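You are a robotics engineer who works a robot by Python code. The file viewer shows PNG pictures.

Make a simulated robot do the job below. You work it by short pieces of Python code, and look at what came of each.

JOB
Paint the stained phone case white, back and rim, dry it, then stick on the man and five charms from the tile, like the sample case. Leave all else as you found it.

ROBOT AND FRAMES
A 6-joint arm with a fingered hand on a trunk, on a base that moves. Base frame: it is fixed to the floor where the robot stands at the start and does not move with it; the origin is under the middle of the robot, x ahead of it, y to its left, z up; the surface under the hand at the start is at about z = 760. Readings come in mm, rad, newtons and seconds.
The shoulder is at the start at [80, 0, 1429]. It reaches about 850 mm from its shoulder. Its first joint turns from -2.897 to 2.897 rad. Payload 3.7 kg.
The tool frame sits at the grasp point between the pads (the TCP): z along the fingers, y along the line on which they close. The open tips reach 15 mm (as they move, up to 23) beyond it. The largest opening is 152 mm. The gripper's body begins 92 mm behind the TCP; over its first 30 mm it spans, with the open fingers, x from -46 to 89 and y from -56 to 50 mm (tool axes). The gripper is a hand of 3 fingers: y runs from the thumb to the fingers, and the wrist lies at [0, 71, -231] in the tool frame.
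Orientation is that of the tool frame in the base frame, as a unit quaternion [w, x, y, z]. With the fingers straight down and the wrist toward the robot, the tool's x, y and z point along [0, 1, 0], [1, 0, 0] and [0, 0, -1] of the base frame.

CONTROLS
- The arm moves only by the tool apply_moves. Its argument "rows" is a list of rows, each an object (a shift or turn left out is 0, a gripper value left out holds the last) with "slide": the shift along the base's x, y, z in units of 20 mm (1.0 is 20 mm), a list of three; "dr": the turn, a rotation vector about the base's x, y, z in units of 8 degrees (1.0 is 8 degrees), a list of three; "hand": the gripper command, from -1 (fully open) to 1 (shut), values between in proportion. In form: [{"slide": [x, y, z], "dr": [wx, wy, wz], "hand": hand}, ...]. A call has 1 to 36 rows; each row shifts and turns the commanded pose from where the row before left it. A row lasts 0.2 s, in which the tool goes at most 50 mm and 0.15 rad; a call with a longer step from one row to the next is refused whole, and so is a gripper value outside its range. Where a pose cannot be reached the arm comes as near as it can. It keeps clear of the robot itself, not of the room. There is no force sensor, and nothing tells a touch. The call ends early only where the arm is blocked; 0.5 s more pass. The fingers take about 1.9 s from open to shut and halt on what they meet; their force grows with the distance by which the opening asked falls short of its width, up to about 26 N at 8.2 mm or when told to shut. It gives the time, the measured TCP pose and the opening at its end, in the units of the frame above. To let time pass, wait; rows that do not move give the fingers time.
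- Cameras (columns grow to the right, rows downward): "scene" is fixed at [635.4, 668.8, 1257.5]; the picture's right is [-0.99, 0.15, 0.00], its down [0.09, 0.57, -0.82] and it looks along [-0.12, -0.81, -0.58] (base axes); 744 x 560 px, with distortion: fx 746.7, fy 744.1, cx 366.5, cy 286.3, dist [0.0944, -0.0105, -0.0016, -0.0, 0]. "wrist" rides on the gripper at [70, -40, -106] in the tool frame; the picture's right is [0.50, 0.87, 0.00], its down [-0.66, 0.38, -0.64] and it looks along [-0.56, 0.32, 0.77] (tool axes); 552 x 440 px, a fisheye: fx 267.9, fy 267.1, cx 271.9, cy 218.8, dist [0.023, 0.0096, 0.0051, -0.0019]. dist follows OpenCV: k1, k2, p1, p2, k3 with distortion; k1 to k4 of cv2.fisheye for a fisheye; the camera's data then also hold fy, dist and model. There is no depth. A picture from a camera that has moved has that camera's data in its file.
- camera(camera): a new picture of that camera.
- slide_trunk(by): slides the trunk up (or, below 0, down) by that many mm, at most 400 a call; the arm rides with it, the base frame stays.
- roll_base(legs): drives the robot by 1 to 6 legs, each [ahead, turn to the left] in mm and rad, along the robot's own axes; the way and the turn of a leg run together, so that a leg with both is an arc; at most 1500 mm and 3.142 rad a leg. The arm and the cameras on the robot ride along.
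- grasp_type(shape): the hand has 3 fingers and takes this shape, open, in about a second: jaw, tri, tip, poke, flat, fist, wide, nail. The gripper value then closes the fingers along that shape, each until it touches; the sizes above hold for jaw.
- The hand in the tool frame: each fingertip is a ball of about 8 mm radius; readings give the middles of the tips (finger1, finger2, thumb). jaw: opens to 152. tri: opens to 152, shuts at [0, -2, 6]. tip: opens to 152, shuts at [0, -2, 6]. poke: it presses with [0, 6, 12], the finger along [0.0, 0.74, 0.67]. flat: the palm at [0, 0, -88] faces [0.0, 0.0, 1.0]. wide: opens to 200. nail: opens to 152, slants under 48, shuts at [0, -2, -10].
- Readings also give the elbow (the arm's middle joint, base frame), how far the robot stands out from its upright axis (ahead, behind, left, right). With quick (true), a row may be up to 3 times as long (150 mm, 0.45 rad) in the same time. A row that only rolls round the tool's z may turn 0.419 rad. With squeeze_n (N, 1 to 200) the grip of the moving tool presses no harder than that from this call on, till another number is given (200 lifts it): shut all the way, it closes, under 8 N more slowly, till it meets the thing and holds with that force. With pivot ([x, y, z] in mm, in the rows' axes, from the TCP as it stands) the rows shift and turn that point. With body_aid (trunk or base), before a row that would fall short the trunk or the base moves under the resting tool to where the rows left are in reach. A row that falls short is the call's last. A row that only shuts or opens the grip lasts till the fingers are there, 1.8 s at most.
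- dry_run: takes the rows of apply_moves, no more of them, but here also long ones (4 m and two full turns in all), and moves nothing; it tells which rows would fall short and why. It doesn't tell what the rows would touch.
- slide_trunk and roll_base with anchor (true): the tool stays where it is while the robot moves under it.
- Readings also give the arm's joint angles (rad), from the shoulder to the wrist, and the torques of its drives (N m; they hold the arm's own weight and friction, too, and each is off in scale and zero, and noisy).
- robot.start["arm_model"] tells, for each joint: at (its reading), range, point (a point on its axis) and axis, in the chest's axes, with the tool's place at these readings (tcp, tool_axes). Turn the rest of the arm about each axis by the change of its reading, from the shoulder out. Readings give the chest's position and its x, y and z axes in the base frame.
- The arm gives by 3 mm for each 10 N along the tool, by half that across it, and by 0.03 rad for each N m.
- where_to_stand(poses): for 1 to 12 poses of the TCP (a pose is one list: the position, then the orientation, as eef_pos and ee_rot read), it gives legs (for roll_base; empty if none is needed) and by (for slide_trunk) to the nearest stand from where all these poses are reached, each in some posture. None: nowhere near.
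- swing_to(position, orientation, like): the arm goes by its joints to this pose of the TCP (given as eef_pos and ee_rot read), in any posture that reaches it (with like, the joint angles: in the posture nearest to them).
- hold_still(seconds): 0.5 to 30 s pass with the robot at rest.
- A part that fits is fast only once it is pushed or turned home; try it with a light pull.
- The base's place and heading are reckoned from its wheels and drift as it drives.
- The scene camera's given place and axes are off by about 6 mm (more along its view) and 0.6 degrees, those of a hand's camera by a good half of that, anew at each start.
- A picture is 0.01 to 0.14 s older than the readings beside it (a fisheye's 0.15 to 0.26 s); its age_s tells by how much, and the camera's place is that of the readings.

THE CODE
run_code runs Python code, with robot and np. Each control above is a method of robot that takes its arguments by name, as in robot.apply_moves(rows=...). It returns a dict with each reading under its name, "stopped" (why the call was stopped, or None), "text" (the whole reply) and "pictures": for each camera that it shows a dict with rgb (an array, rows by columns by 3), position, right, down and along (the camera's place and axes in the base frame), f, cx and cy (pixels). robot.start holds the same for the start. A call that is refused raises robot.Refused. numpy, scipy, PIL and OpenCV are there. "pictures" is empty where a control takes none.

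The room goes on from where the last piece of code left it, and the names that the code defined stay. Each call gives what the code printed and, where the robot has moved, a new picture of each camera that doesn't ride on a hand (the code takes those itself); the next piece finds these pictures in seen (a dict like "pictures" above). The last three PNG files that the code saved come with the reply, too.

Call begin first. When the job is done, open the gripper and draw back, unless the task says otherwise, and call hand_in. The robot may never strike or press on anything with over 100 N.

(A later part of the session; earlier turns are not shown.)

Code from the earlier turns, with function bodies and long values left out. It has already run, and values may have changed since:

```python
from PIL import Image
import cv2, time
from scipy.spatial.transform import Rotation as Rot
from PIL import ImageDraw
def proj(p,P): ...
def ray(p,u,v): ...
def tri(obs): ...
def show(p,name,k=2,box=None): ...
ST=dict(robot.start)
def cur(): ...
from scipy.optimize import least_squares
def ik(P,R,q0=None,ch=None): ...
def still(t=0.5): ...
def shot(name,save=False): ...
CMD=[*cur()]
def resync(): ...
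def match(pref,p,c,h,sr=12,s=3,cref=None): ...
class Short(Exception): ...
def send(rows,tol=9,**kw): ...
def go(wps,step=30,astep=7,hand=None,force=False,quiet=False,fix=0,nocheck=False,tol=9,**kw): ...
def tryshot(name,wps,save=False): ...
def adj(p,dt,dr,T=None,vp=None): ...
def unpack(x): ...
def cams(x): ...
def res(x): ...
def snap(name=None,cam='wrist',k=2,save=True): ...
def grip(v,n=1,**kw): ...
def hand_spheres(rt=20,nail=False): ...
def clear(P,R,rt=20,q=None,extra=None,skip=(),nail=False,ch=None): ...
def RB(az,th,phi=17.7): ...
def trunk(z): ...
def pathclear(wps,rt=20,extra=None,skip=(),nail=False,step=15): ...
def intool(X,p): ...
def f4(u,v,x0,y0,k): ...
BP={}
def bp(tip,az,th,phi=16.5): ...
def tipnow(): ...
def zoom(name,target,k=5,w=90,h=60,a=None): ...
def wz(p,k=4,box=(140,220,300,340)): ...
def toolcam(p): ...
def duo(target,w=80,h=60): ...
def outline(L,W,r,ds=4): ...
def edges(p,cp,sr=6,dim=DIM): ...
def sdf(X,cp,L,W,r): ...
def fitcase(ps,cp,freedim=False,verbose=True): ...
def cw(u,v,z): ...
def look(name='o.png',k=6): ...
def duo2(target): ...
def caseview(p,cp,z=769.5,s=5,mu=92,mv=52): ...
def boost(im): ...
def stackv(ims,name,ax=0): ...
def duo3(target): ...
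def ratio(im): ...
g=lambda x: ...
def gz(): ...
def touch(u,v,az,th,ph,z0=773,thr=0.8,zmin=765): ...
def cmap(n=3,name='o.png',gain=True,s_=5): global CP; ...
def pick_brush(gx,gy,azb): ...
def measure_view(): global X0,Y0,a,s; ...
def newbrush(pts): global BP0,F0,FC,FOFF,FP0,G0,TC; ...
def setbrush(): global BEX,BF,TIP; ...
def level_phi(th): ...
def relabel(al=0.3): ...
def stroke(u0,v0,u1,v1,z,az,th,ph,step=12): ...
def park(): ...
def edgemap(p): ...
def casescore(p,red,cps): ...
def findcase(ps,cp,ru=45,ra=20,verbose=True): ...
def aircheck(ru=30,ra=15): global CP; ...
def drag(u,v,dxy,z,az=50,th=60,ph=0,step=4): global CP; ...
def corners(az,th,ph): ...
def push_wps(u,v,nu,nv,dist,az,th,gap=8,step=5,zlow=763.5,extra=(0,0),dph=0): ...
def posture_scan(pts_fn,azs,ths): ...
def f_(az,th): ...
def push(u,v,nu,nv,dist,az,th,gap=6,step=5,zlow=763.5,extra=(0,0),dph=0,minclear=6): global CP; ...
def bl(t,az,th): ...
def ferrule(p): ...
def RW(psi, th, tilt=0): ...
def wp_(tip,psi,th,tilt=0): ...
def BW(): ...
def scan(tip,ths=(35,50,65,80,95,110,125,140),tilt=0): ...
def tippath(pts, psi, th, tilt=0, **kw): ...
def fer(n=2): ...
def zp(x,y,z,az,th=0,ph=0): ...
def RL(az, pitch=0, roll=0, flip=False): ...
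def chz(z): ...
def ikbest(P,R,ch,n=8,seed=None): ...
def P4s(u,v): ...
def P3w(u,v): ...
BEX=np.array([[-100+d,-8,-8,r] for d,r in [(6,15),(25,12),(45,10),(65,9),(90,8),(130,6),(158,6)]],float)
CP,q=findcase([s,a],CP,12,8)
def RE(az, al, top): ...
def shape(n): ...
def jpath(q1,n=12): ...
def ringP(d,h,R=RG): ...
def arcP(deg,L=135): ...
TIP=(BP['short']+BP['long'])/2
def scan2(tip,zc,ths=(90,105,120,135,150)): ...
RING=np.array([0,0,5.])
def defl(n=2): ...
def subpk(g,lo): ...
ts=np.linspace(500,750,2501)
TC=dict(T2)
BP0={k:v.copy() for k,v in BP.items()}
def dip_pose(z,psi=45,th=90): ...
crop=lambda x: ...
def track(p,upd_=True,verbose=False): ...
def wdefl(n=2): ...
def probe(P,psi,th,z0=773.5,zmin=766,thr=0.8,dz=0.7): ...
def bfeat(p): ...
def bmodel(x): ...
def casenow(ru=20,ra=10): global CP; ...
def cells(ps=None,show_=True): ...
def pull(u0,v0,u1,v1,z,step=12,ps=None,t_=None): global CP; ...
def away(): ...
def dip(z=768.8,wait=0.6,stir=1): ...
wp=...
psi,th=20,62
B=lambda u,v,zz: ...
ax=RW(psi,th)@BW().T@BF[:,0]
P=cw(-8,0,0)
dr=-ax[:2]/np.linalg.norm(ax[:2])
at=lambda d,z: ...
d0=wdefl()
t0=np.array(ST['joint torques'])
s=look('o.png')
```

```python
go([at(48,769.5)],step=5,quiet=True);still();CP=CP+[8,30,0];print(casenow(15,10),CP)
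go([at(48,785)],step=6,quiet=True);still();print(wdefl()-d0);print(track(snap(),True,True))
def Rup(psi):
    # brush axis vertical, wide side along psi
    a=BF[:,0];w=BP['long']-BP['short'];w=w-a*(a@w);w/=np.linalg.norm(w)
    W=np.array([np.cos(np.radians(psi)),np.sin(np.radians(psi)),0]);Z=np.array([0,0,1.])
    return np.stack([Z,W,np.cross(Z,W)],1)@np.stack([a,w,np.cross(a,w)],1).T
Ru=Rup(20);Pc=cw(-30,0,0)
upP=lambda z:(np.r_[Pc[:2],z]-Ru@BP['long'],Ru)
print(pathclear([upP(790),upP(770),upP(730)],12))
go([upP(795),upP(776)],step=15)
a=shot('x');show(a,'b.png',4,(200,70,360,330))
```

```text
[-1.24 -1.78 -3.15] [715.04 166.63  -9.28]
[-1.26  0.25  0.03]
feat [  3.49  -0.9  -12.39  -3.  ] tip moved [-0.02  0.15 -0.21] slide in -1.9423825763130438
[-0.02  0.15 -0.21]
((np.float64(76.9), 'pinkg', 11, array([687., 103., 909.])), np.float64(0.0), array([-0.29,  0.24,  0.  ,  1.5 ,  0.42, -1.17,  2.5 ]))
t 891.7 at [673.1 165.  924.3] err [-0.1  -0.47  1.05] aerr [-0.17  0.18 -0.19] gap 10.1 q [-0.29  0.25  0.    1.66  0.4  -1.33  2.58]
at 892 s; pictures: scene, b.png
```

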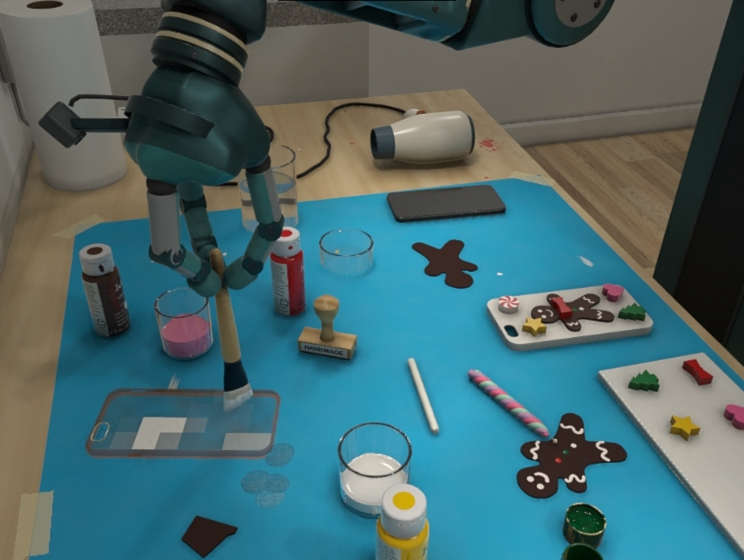

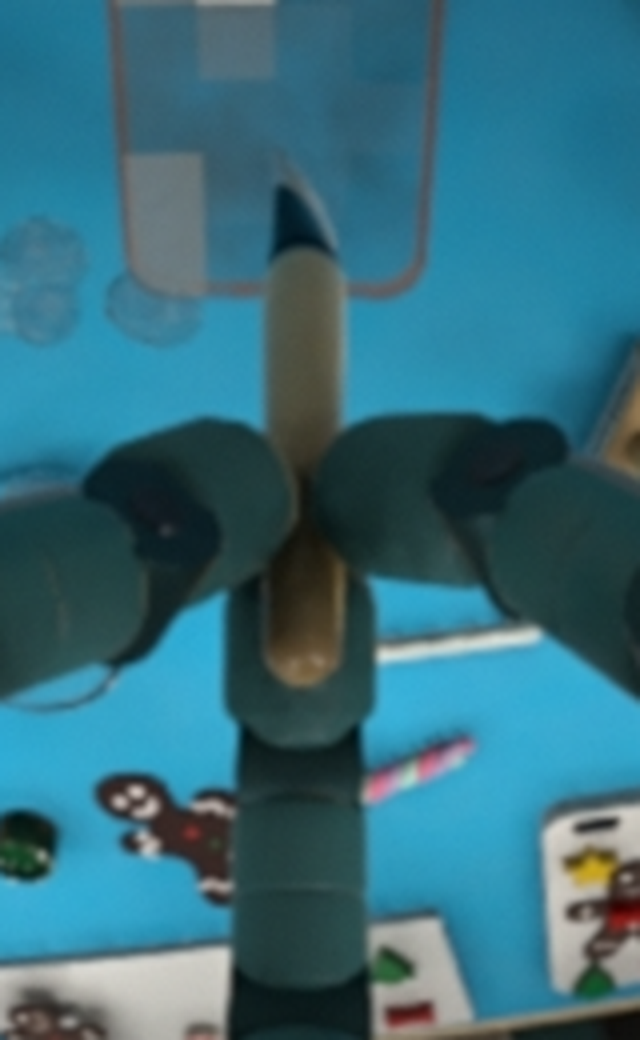

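```python
v=BP['long']-RING;v/=np.linalg.norm(v);vw=Ru@v
rv=np.cross(vw,[0,0,-1.]);Ru2=Rot.from_rotvec(rv/np.linalg.norm(rv)*np.arcsin(np.linalg.norm(rv))*1.15).as_matrix()@Ru
upP=lambda z:(np.r_[Pc[:2],z]-Ru2@BP['long'],Ru2)
go([upP(776),(*upP(770),3)],step=8,quiet=True);t0=np.array(ST['joint torques'])
grip(0.9,3,squeeze_n=1.5);print(ST['finger_gap'],ST['fingertips'])
go([upP(762)],step=3);print(np.array(ST['joint torques'])-t0,ST['finger_gap'])
a1=shot('x')
go([upP(748)],step=4);print(np.array(ST['joint torques'])-t0,ST['finger_gap'])
a2=shot('x');s=snap(cam='scene')
stackv([wz(x,3,(200,70,360,400)) for x in (a1,a2)],'b.png',1);show(s,'o.png',4,(110,220,350,470))
```

```text
11.0 [[10.1, 6.0, 3.9], [-11.5, 5.8, 4.8], [0.1, -11.4, 7.1]]
t 895.9 at [688.1 172.8 910.5] err [0.24 0.29 0.64] aerr [-0.06  0.16 -0.3 ] gap 9.7 q [-0.31  0.38  0.    1.45  0.37 -1.34  2.59]
[-0.4  -0.6   0.11 -0.56 -0.04 -0.07 -0.06] 9.7
t 897.7 at [688.2 173.4 897.8] err [0.34 0.89 1.94] aerr [ 0.09  0.23 -0.2 ] gap 10.2 q [-0.31  0.37  0.    1.4   0.38 -1.3   2.57]
[ 0.21 -0.93 -0.43 -0.53 -0.05 -0.1   0.  ] 10.2
at 898 s; pictures: scene, b.png, o.png
```

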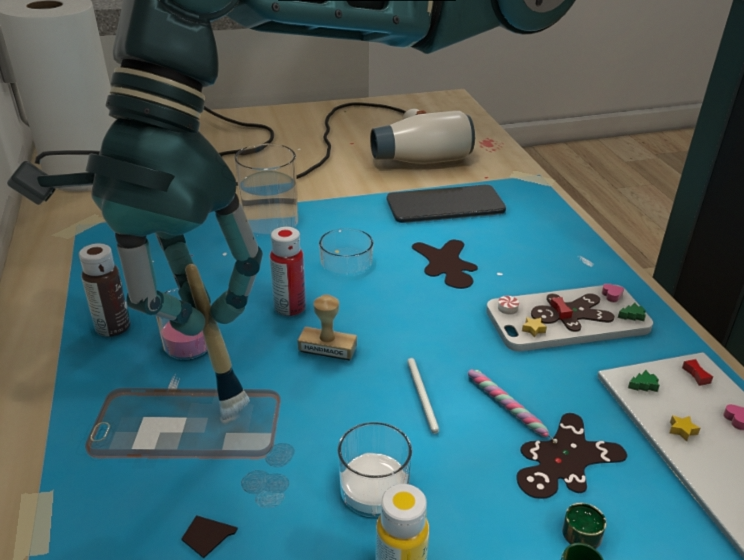

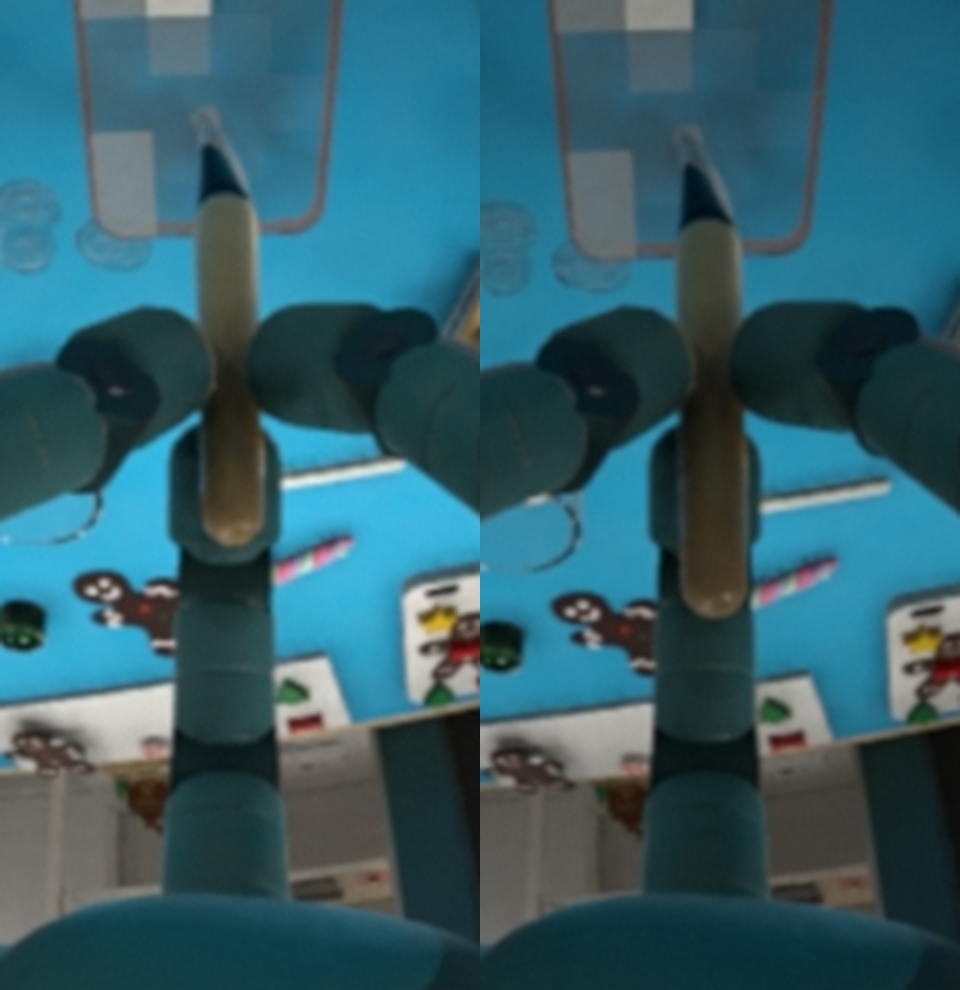

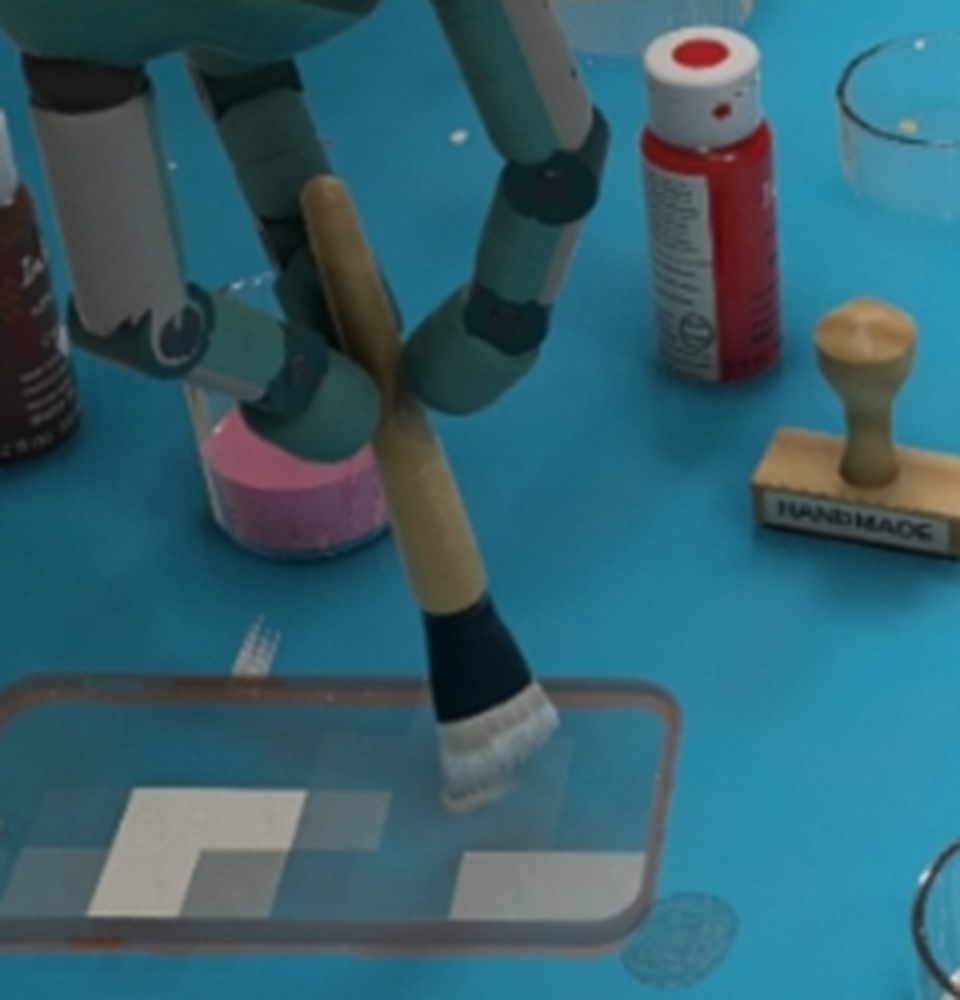

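```python
go([upP(722)],step=5);print(np.array(ST['joint torques'])-t0,ST['finger_gap'])
grip(0.97,4,squeeze_n=25);print(ST['finger_gap'],ST['fingertips'])
go([upP(750)],step=8);print(ST['finger_gap'],ST['fingertips'])
a=shot('bm');s=snap('bms',cam='scene',save=False)
p,R=cur();u=proj(s,p+R@[0,0,90]);X0,Y0=int(u[0])-70,int(u[1])-150
show(s,'o.png',6,(X0,Y0,X0+140,Y0+190));show(a,'b.png',4,(200,80,360,380));print(X0,Y0)
```

```text
t 899.9 at [688.1 173.3 871.1] err [0.24 0.79 1.24] aerr [ 0.09  0.23 -0.2 ] gap 12.9 q [-0.31  0.37  0.    1.3   0.39 -1.21  2.54]
[-0.19 -0.23  0.04 -1.02 -0.07 -0.06 -0.06] 12.9
10.9 [[9.9, 5.9, 4.9], [-10.3, 6.1, 4.6], [0.4, -11.0, 4.8]]
t 902.7 at [688.4 171.3 899.6] err [ 0.54 -1.21  1.74] aerr [-0.06  0.16 -0.3 ] gap 10.9 q [-0.3   0.37  0.    1.41  0.38 -1.3   2.57]
10.9 [[9.9, 5.9, 4.9], [-10.3, 6.1, 4.6], [0.4, -11.0, 4.8]]
155 231
at 903 s; pictures: scene, o.png, b.png
```

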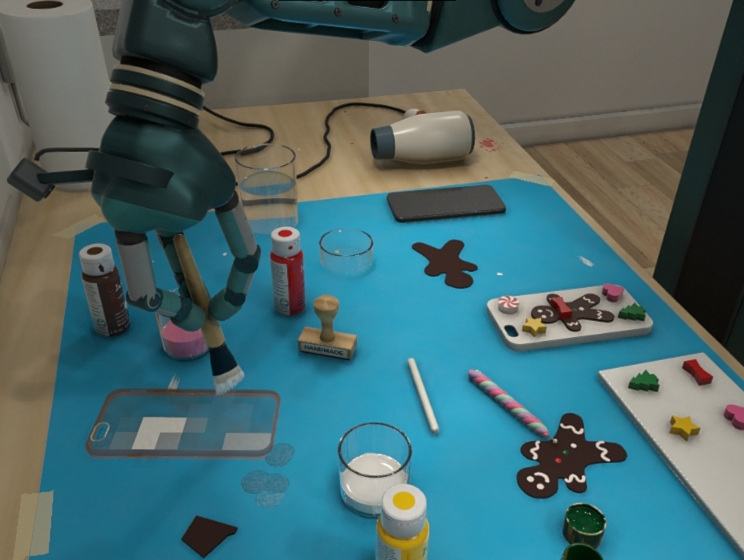

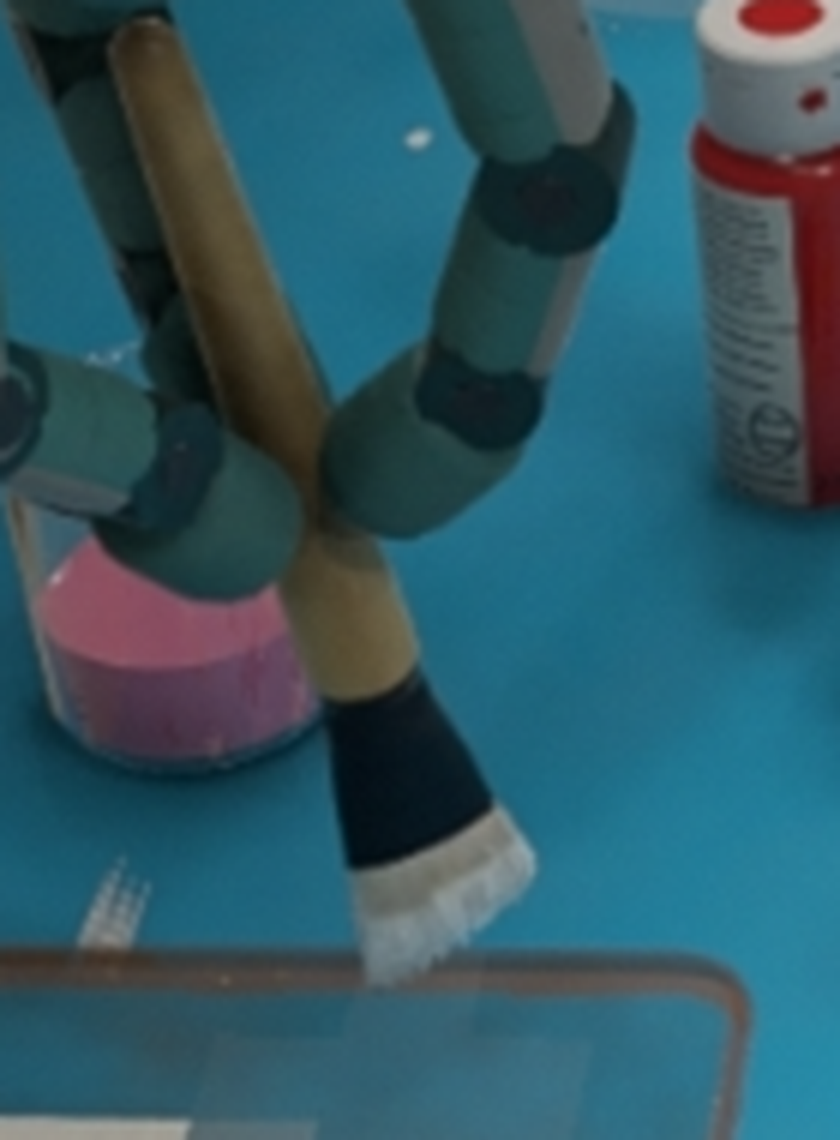

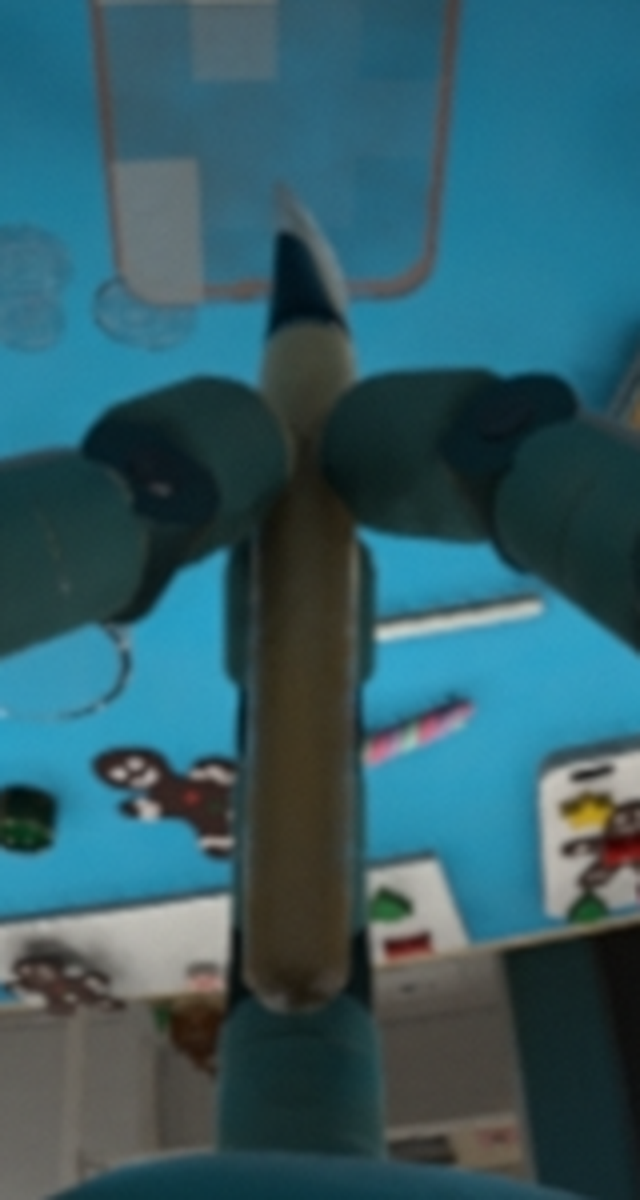

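```python
def intool2(X,p):
    # tool coordinates by way of the camera's own pose
    Rc=np.stack([p['right'],p['down'],p['along']],1);Rt=np.stack([TC['right'],TC['down'],TC['along']],1)
    return TC['position']+Rt@(Rc.T@(X-p['position']))
for nm,(su,sv),(wu,wv) in [('end',(140,18),(298,1000)),('long',(372,985),(280,182))]:
    X,e=tri([(s,*f4(su,sv,X0,Y0,6)),(a,*f4(wu,wv,200,80,4))]);print(nm,intool(X,a),intool2(X,a),e,BP[nm]);BP[nm]=(intool(X,a)+intool2(X,a))/2
p,R=cur();o=np.array(s['position']);d=np.asarray(ray(s,*f4(536,868,X0,Y0,6))).ravel()[-3:]
Q=(o+ts[:,None]*d-p)@R;guess=BP['long']+(BP0['short']-BP0['long'])
k=np.argmin(np.linalg.norm(Q-guess,axis=1));print(Q[k],guess,np.linalg.norm(Q[k]-BP['long']))
print(upP(722)[0],Ru2.T@(np.r_[Pc[:2],770.3]-upP(722)[0]))
```

```text
end [  0.07  -2.22 -65.17] [  0.37   0.64 -65.92] [array([-0.3,  1. ]), array([1.3, 1.9])] [ -1.82  -0.59 -18.43]
long [  5.63  -9.19 100.89] [  5.98  -6.64 100.13] [array([-0.1,  0.1]), array([0.1, 0.2])] [  9.09 -11.72 147.14]
[-8.25 14.5  92.61] [-8.5  15.99 91.81] 27.603834194509755
[687.46 171.99 822.97] [ 2.44 -3.33 52.55]
at 903 s; pictures: none, as the robot has not moved
```

```python
BP['short']=np.array([-8.4,15.2,92.2]);setbrush();BP0={k:v.copy() for k,v in BP.items()};print(TIP,BW())
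FCN=np.array([275,151])
def bfeat(p):
    im=cv2.GaussianBlur(p['rgb'].astype(np.float32),(0,0),0.5);v=im.sum(2)
    x0,y0=FCN[0]-22,FCN[1]-24;sub=v[y0:y0+42,x0:x0+44]
    sm=cv2.GaussianBlur(sub,(0,0),2);j,i=np.unravel_index(sm.argmin(),sm.shape);ref=sm.min()
    hi=np.percentile(sub,40);w=np.clip((ref+0.7*(hi-ref)-sub)/(0.4*(hi-ref)),0,1)
    n,lab=cv2.connectedComponents((w>0.3).astype(np.uint8));m=cv2.dilate((lab==lab[j,i]).astype(np.uint8),np.ones((3,3),np.uint8));w=w*m
    yy,xx=np.mgrid[:42,:44];cx,cy=(w*xx).sum()/w.sum()+x0,(w*yy).sum()/w.sum()+y0
    y=cv2.GaussianBlur(im[...,0]-im[...,1],(0,0),1.0)
    pr=y[300:318,245:305].mean(0);w_=np.clip(pr-(pr.max()+np.median(pr[:8]))/2,0,3);xe=(w_*np.arange(245,305)).sum()/w_.sum()
    pr=y[310:360,int(round(xe))-4:int(round(xe))+5].mean(1);bot=subpk(-np.gradient(pr),310)
    return np.array([cx,cy,xe,bot])
FB0=bfeat(a);print(FB0,[bfeat(snap())-FB0 for i in range(3)])
AX0=(BP['end']-RING)/np.linalg.norm(BP['end']-RING)
def bmodel(x):
    Rr=Rot.from_rotvec([x[0],x[1],0]).as_matrix();f=lambda v:RING+Rr@(v-RING+AX0*x[2])
    return f,np.r_[proj(TC,f(RING-AX0*55)),proj(TC,f(RING+AX0*70))]
def track(p,upd_=True,verbose=False):
    F=bfeat(p);m0=bmodel([0,0,0])[1]
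    r=least_squares(lambda x:(bmodel(x)[1]-m0-(F-FB0))*[1,1,0.3,1],[0,0,0.],x_scale=[.01,.01,1])
    f=bmodel(r.x)[0];new={k:f(v) for k,v in BP0.items()};d=(new['short']+new['long'])/2-TIP
    if verbose: print('feat',F-FB0,'tip moved',d,'slide in %.1f'%r.x[2],r.fun)
    if upd_:
        if np.linalg.norm(d)>15: raise Exception('brush moved %s %s'%(d,r.fun))
        BP.update(new);setbrush()
    return d
print(bmodel([0,0,0])[1])
for z in [767,830]:
    P,R=dip_pose(z);print(ik(P,R),clear(P,R,12,None,None))
go([wp_((660,200,835),40,90)],step=25);dip();still();track(snap(),True,True)
psi,th=80,130
B=lambda u,v,zz:wp_(cw(u,v,zz),psi,th)
print(pathclear([B(0,0,830),B(70,0,768),B(-70,0,768)],12,BEX))
```

```text
[-1.3   3.64 96.35] [[ 0.15  0.5  -0.85]
 [-0.25 -0.81 -0.52]
 [-0.96  0.29  0.01]]
[274.05 152.03 278.66 331.16] [array([ 0.  ,  0.02, -0.08,  0.05]), array([0.01, 0.02, 0.  , 0.07]), array([ 0.01,  0.01, -0.14, -0.02])]
[273.75 157.3  271.55 328.4 ]
(array([-0.56, -0.13,  0.  ,  1.77,  0.68, -0.92,  2.09]), np.float64(4.739235985910316e-13)) (np.float64(32.5), 'whiteg', 16)
(array([-0.56, -0.13,  0.  ,  2.01,  0.6 , -1.11,  2.25]), np.float64(3.6578778897683e-13)) (np.float64(89.1), 'yellow', 21)
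t 904.7 at [640.6 185.1 929.2] err [-0.43  0.77  0.96] aerr [ 0.1  -0.07 -0.24] gap 10.9 q [-0.25  0.04  0.    1.85  0.73 -1.24  2.09]
feat [ 0.91  1.36 -6.26  0.92] tip moved [-0.09  2.   -0.93] slide in 0.8 [0.55 0.02 0.67 0.01]
((np.float64(20.2), 'stamp', 14, array([625., 157., 839.])), np.float64(0.0), array([-0.27, -0.26,  0.  ,  1.72,  0.82, -1.08,  0.82]))
at 912 s; pictures: scene
```

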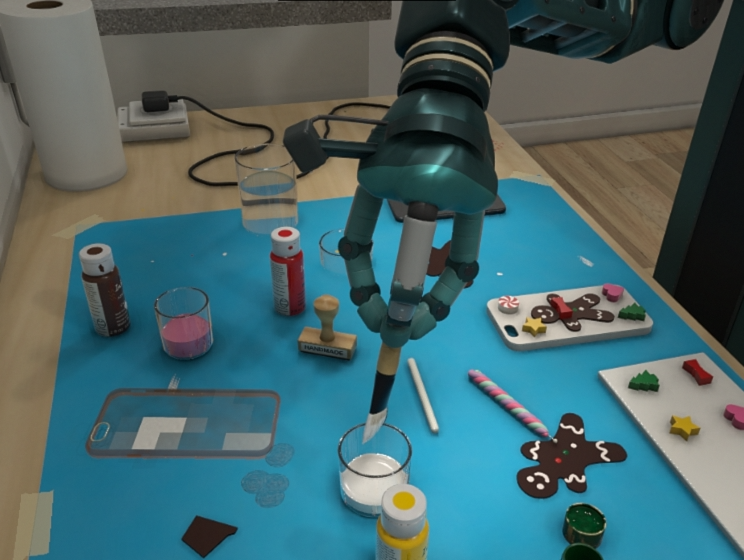

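```python
def track(p,upd_=True,verbose=False):
    F=bfeat(p);m0=bmodel([0,0,0])[1]
    r=least_squares(lambda x:(bmodel(x)[1]-m0-(F-FB0))*[1,1,0.0,1],[0,0,0.],x_scale=[.01,.01,1])
    f=bmodel(r.x)[0];new={k:f(v) for k,v in BP0.items()};d=(new['short']+new['long'])/2-TIP
    if verbose: print('feat',F-FB0,'tip moved',d,'slide in %.1f'%r.x[2])
    if upd_:
        if np.linalg.norm(d)>15: raise Exception('brush moved %s %s'%(d,r.fun))
        BP.update(new);setbrush()
    return d
psi=90+CP[2]
go([B(55,-10,830),B(55,-10,785)],step=25,quiet=True);still();track(snap(),True,True)
z,d0=probe(cw(55,-10,0),psi,th,z0=774,thr=0.5)
pull(55,-10,-5,-10,z-1.2)
away();M1=cells();s=look('o.png')
```

```text
feat [-0.24 -1.09 -3.63 -0.13] tip moved [ 0.85 -2.77  1.41] slide in -0.5
773.3 773.5 [-0.04 -0.05  0.1 ] [ 0.2   0.17  0.    0.07  0.01 -0.04 -0.03]
772.6 774.2 [-0.04 -0.02  0.1 ] [-0.21  0.36 -0.11 -0.1   0.03 -0.09 -0.05]
771.9 771.9 [-0.06 -0.03  0.08] [-0.25  0.04  0.32  0.   -0.02 -0.04  0.01]
771.2 771.9 [-0.06 -0.03  0.07] [ 0.03  0.16 -0.13  0.01  0.   -0.08  0.05]
770.5 770.6 [-0.07  0.03  0.16] [-0.06  0.   -0.1  -0.17  0.04 -0.03 -0.03]
769.8 769.8 [-0.09  0.03  0.13] [-0.43  0.34  0.02 -0.48  0.03 -0.05 -0.02]
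769.1 769.8 [0.07 0.22 0.61] [-0.09  0.43 -0.32 -0.27  0.02 -0.04 -0.01]
t930 z 767.9 defl [ 2.02 -1.74 -2.87] rest [ 0.55 -0.37  0.39] case moved [-0.2   0.13  0.09] gap 10.7
   v:  27    9   -9  -27
 66.5   56   52   46   83
 47.5   79   79   56   75
 28.5  102  102   52   64
  9.5   94  102   63   76
 -9.5   65   83   57   63
-28.5   58   61   53   68
-47.5   94   65   55   70
-66.5   95   52   41   58
at 934 s; pictures: scene, o.png
```

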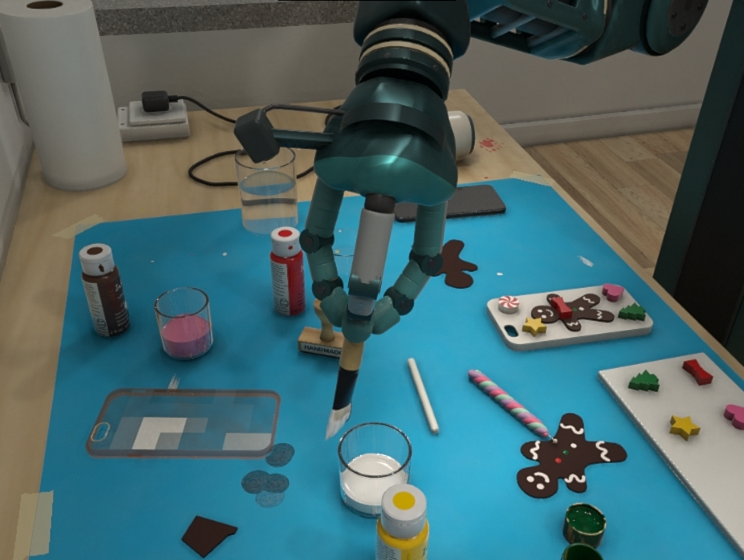

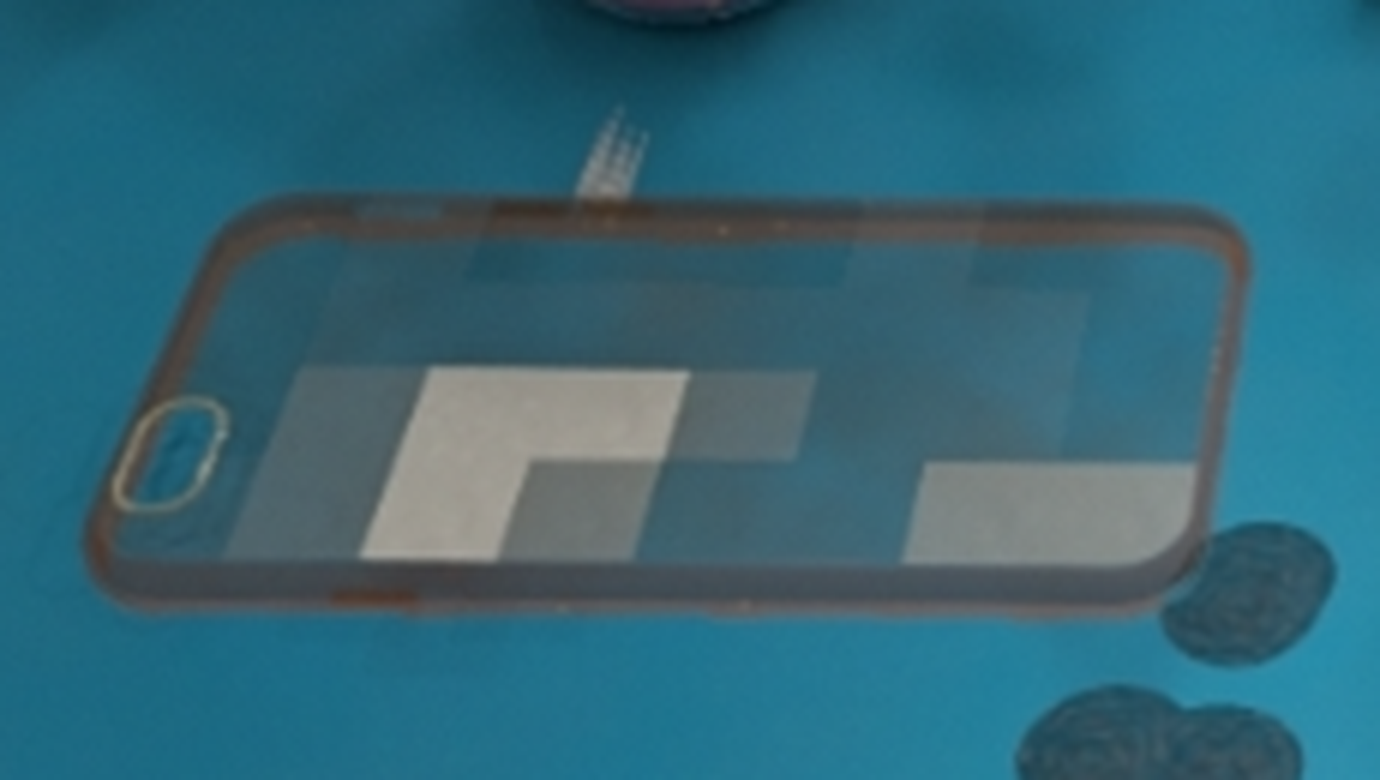

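```python
pull(55,-12,-5,-12,767.0)
away();M1=cells()
pull(55,-12,-5,-12,766.0)
away();M1=cells();s=look('o.png')
```

```text
t942 z 767.0 defl [ 1.65 -1.45 -2.92] rest [ 0.24 -0.17  0.11] case moved [-4.54  0.6  -0.17] gap 10.8
   v:  27    9   -9  -27
 66.5   56   50   46   84
 47.5   79   79   55   76
 28.5  101  102   79   69
  9.5   94  102   84   77
 -9.5   65   83   56   62
-28.5   59   61   53   68
-47.5   95   64   55   67
-66.5   95   53   42   59
t952 z 766.0 defl [-1.07  4.13 10.9 ] rest [ 0.65 -0.56 -0.19] case moved [-9.27  1.34 -0.16] gap 11.1
   v:  27    9   -9  -27
 66.5   55   50   44   81
 47.5   79   92   81   87
 28.5  102  102   79   87
  9.5   94  102   84   90
 -9.5   65   83   56   60
-28.5   60   62   54   69
-47.5   94   64   54   64
-66.5   96   54   43   65
at 956 s; pictures: scene, o.png
```

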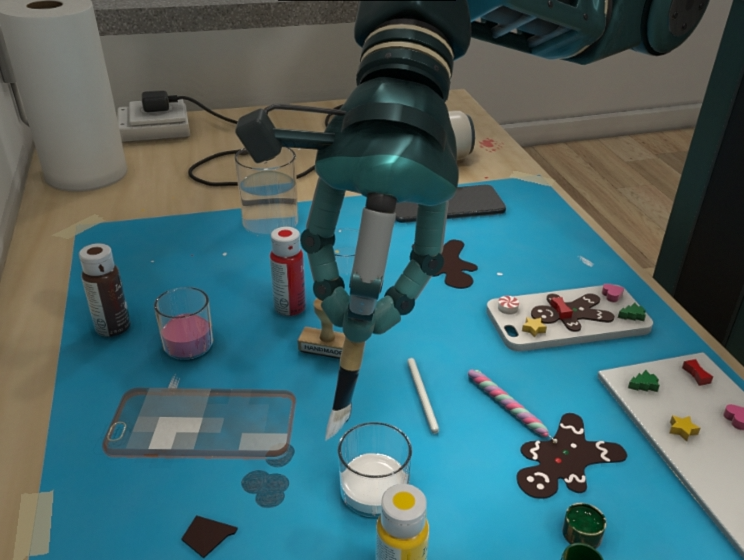

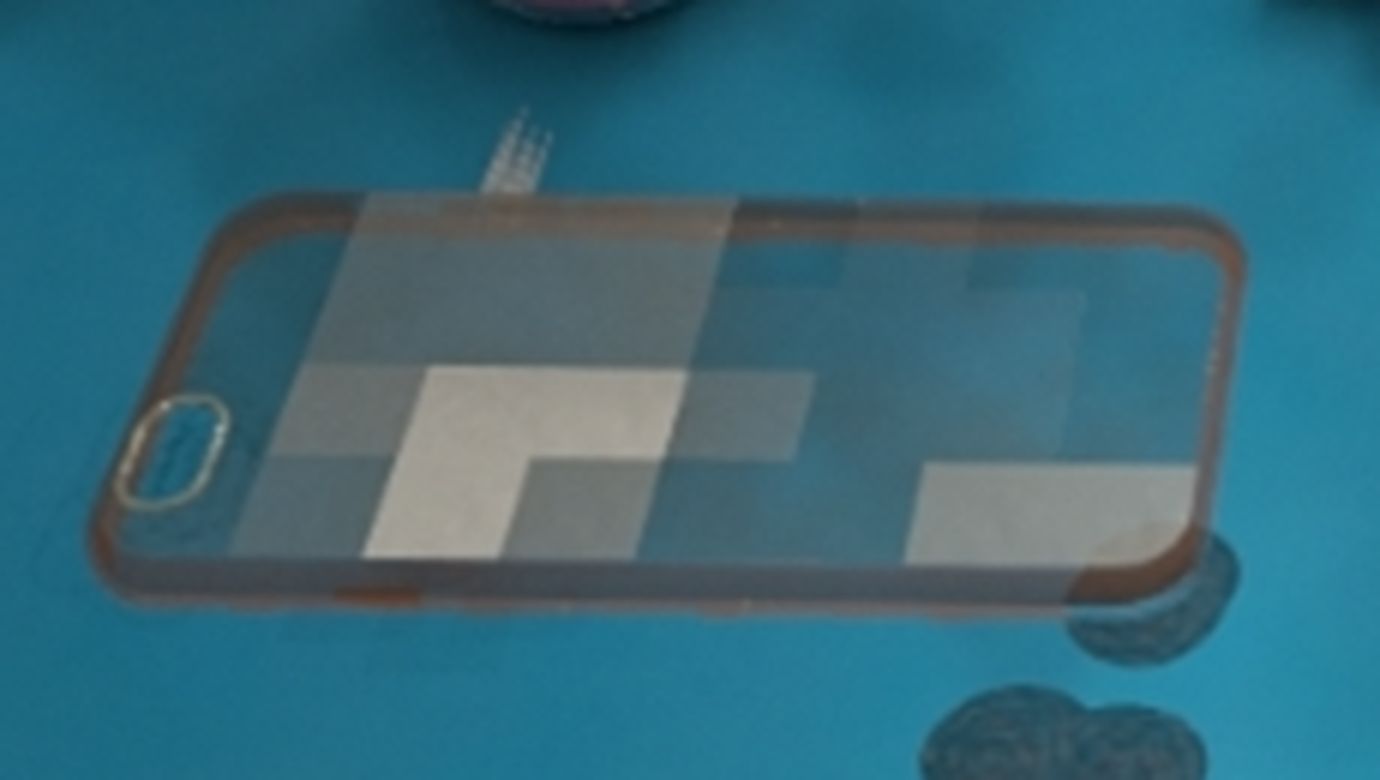

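```python
def cornersW(psi,th,tilt):
    R=RW(psi,th,tilt)@BW().T;return np.array([R@(BP[k]-TIP) for k in ['short','long']]),R@BF[:,0]
psi=90+CP[2];th=130
for tl in [-25,25]: print(tl,cornersW(psi,th,tl))
def pull(u0,v0,u1,v1,z,step=12,tilt=0,ps=None,t_=None):
    global CP
    ps=psi if ps is None else ps;t_=th if t_ is None else t_
    B=lambda u,v,zz:wp_(cw(u,v,zz),ps,t_,tilt)
    if tipnow()[2]>800: go([B(u0,v0,825)],step=30,quiet=True)
    go([B(u0,v0,z+13)],step=25,quiet=True);still();d0=wdefl(1)
    go([(*B(u0,v0,z),4),(*B(u1,v1,z),step)],quiet=True);d=wdefl(1)-d0
    go([B(u1,v1,z+15)],step=6,quiet=True);still();r=wdefl(1)-d0
    L=np.hypot(u1-u0,v1-v0);m=casenow(min(45,L+6),20)
    print('t%.0f z %.1f defl'%(ST['t'],z),d,'rest',r,'case moved',m,'gap',ST['finger_gap'])
for tl in [-25,25]:
    print(pathclear([wp_(cw(50,38,830),psi,th,tl),wp_(cw(50,38,768),psi,th,tl),wp_(cw(-10,38,768),psi,th,tl)],12,BEX))
```

```text
-25 (array([[  1.68, -13.32,  -4.59],
       [ -1.68,  13.32,   4.59]]), array([-0.59, -0.56,  0.58]))
25 (array([[ -5.93, -12.04,   4.59],
       [  5.93,  12.04,  -4.59]]), array([-0.6 ,  0.27,  0.76]))
((np.float64(2.0), 'stamp', 13, array([640., 155., 825.])), np.float64(0.0), array([ 0.11,  0.05,  0.  ,  1.14,  1.18, -1.5 ,  0.12]))
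((np.float64(33.2), 'whiteg', 19, array([640., 235., 841.])), np.float64(0.0), array([-0.76,  0.12,  0.  ,  1.44,  0.04, -1.03,  1.8 ]))
at 956 s; pictures: none, as the robot has not moved
```

```python
dip()
go([wp_(cw(30,38,830),psi,th,25)],step=30,quiet=True)
B=lambda u,v,zz:wp_(cw(u,v,zz),psi,th,25)
go([B(30,38,782)],step=25,quiet=True);still();d0=wdefl()
for z in [772,771,770,769,768]:
    go([B(30,38,z)],step=3,quiet=True);still();d=wdefl()-d0;print(z,d,casenow(6,5))
    if np.linalg.norm(d)>0.6: break
a=snap();s=snap(cam='scene');show(s,'b.png',8,(110,380,250,480))
zc=z
for k in range(2):
    psi=90+CP[2];pull(35,38,-25,38,zc-1.5,tilt=25)
away();M1=cells();s=look('o.png')
```

```text
772 [0.04 0.71 0.08] [-0.01 -0.05 -0.03]
t972 z 770.5 defl [0.11 1.09 0.59] rest [-0.13  0.87  0.69] case moved [-0.09  0.08  0.09] gap 11.8
t978 z 770.5 defl [0.09 1.14 0.5 ] rest [-0.18  0.74  0.69] case moved [ 0.01  0.01 -0.02] gap 11.8
   v:  27    9   -9  -27
 66.5   56   50   45   80
 47.5   80   92   82   87
 28.5  102  102   79   87
  9.5   94  102   85   90
 -9.5   65   83   56   60
-28.5   60   61   53   69
-47.5   94   63   54   64
-66.5   95   53   42   66
at 982 s; pictures: scene, b.png, o.png
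```

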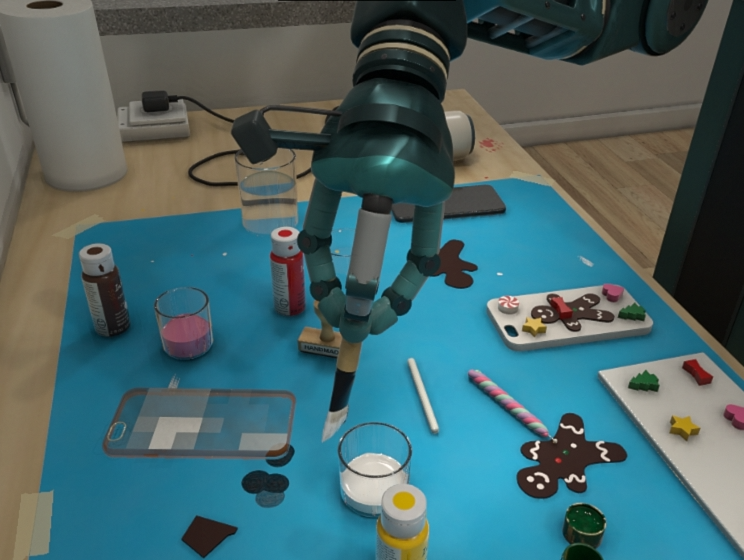

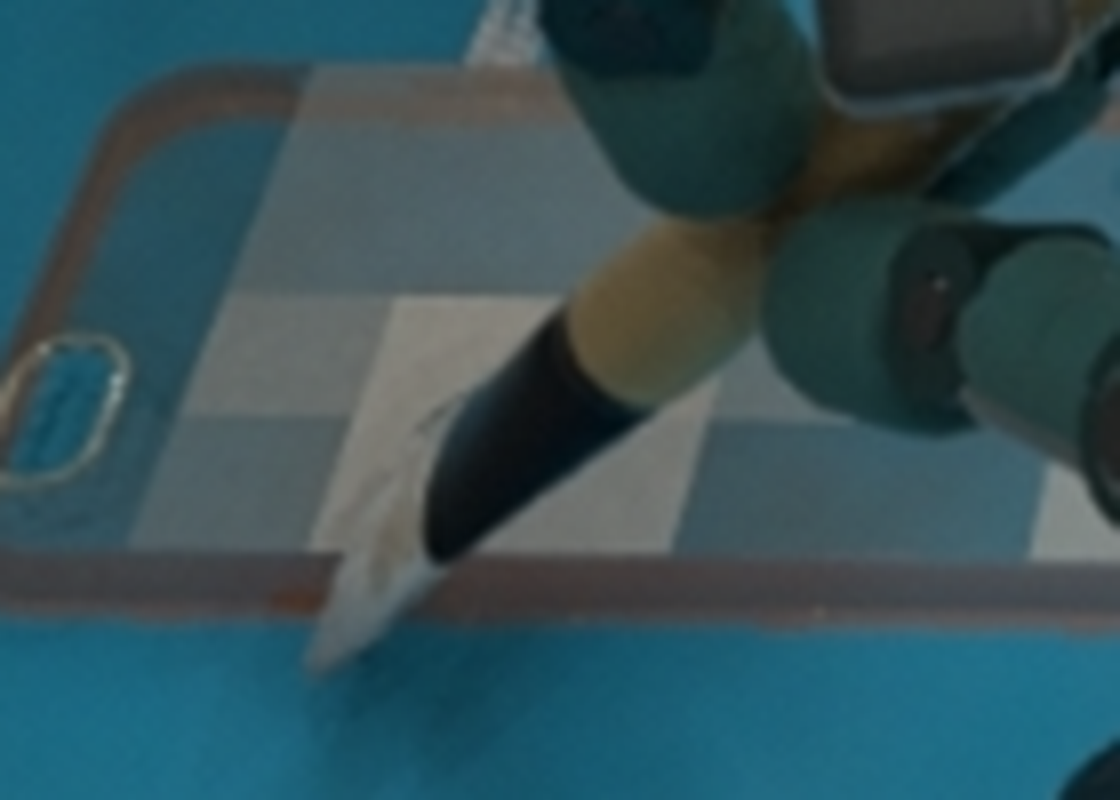

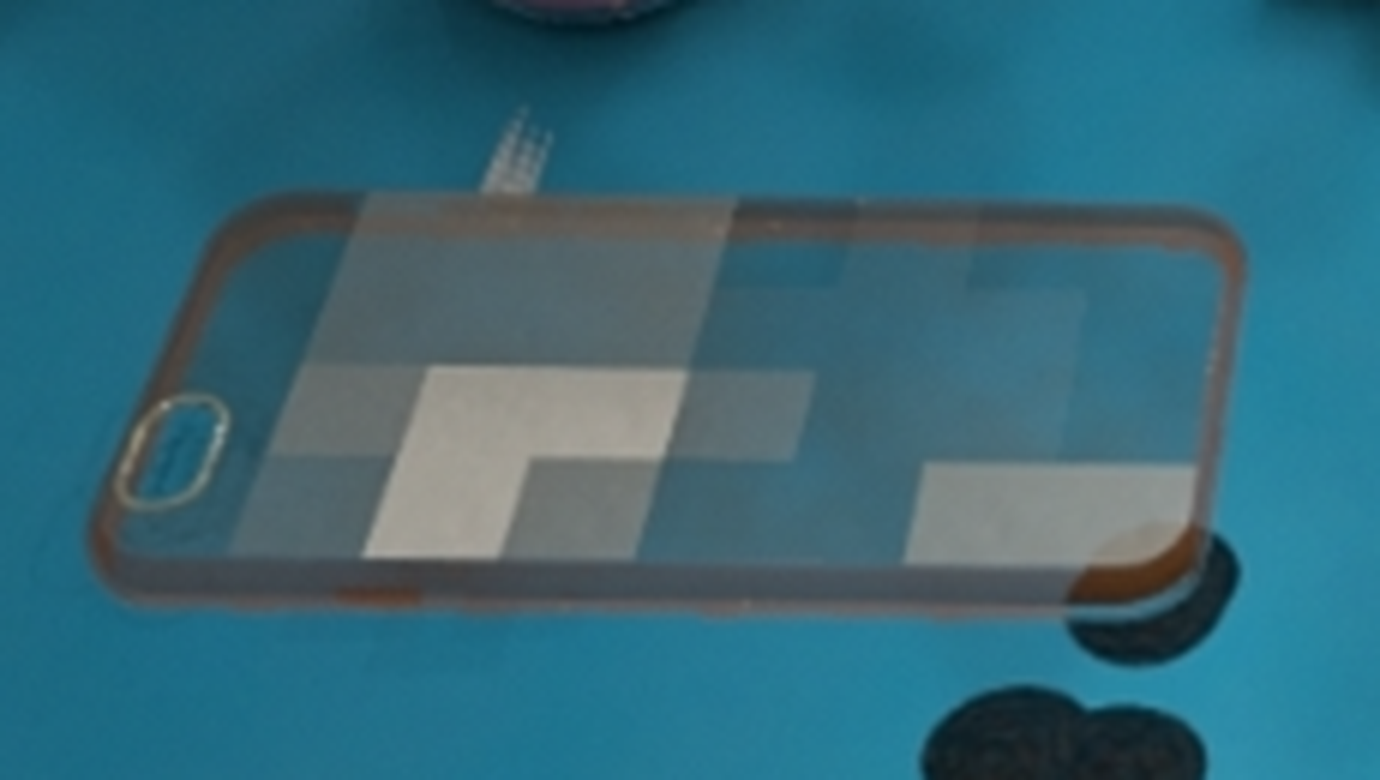

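```python
for z in [768,767.2,766.6]:
    psi=90+CP[2];pull(35,37,-25,37,z,tilt=25)
away();M1=cells();s=look('o.png')
```

```text
t989 z 768.0 defl [ 0.66  1.97 -0.18] rest [-0.07  0.4   0.45] case moved [-0.45 -0.67  0.05] gap 11.7
t995 z 767.2 defl [0.98 1.76 0.13] rest [0.03 0.36 0.44] case moved [-4.4  -2.86  0.43] gap 11.8
t1000 z 766.6 defl [1.07 2.21 0.25] rest [0.06 0.38 0.79] case moved [-4.73 -6.1   0.59] gap 11.7
   v:  27    9   -9  -27
 66.5   56   51   46   86
 47.5   81   93   82   97
 28.5  102  102   81   91
  9.5  102  102   85   90
 -9.5   67   84   56   62
-28.5   61   60   54   70
-47.5   93   64   55   64
-66.5   95   53   44   62
at 1004 s; pictures: scene, o.png
```

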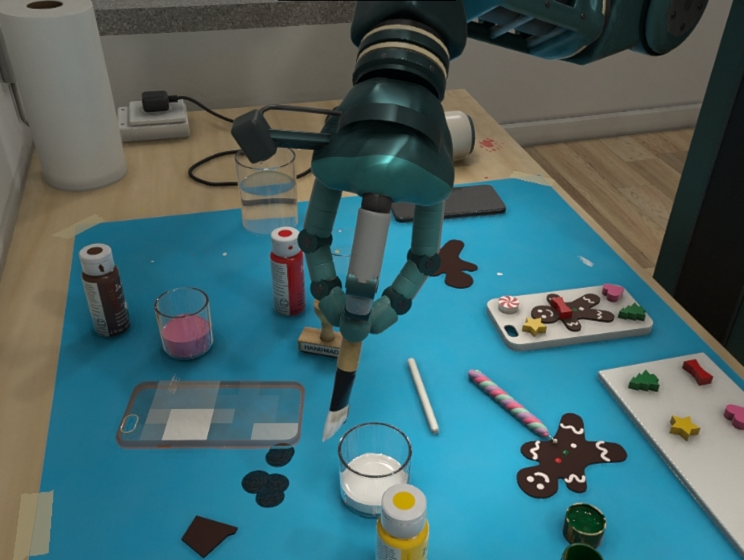

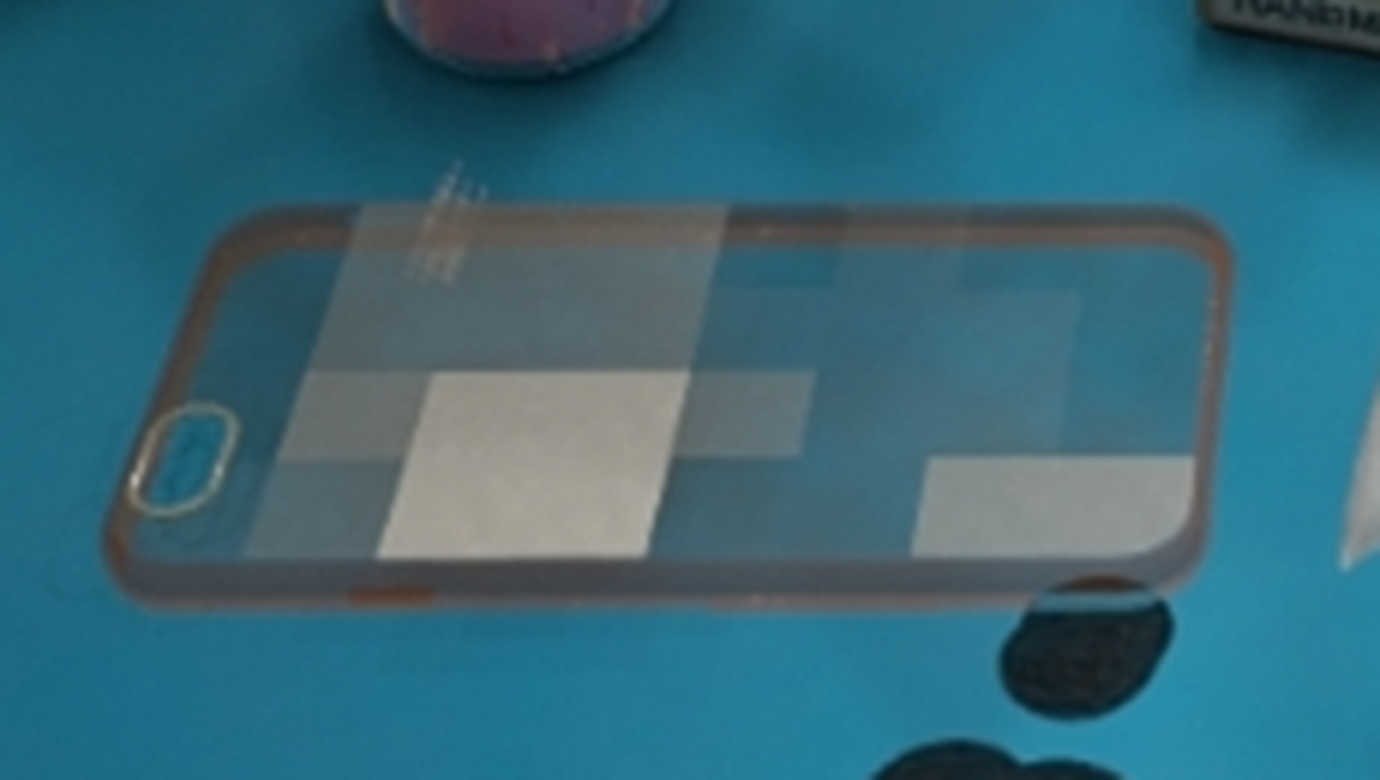

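```python
dip();still();track(snap(),True,True)
psi,th=CP[2],60
def wedge(u,s_,dl,gam=30,side=1):
    g_=np.radians(gam);return cw(u,side*(38.6+s_*np.sin(g_)+(3-dl)*np.cos(g_)),769.7-s_*np.cos(g_)+(3-dl)*np.sin(g_))
wp=[wp_(cw(0,45,830),20,80),wp_(cw(0,45,790),psi,th),wp_(wedge(0,4,-4),psi,th)]
print(pathclear(wp+[wp_(wedge(0,9,3),psi,th)],12,BEX))
go(wp[:2],step=25,quiet=True);go(wp[2:],step=6);a=shot('x');s=snap(cam='scene')
def mark(s,box,k,name):
    I=Image.fromarray(np.clip(s['rgb']*1.3,0,255).astype(np.uint8)).crop(box).resize(((box[2]-box[0])*k,(box[3]-box[1])*k),Image.BICUBIC);D=ImageDraw.Draw(I)
    p,R=CMD[0],CMD[1]
    for kk,c in [('short','red'),('long','lime')]:
        v=(proj(s,p+R@BP[kk])-box[:2]+0.5)*k;D.ellipse([v[0]-4,v[1]-4,v[0]+4,v[1]+4],fill=c)
    for z in [769.7,759.7]:
        for u in range(-60,61,15):
            v=(proj(s,cw(u,38.6,z))-box[:2]+0.5)*k;D.ellipse([v[0]-2,v[1]-2,v[0]+2,v[1]+2],fill='yellow')
    I.save(name)
u=proj(s,cw(0,38,768)).astype(int);mark(s,(u[0]-60,u[1]-60,u[0]+60,u[1]+30),10,'o.png');show(a,'b.png',6,(215,90,335,200))
```

```text
feat [ 0.42 -0.52 -6.22 -1.14] tip moved [-0.31  1.06  0.04] slide in -0.5
((np.float64(30.8), 'whiteg', 22, array([557., 240., 924.])), np.float64(0.0), array([-0.17, -0.09,  0.  ,  1.48,  1.11, -0.36,  2.27]))
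t 1014.4 at [667.6 163.3 852.4] err [0.74 0.66 1.4 ] aerr [ 0.12 -0.07  0.31] gap 11.8 q [-0.18 -0.09  0.    1.52  1.03 -0.38  2.36]
at 1015 s; pictures: scene, o.png, b.png
```

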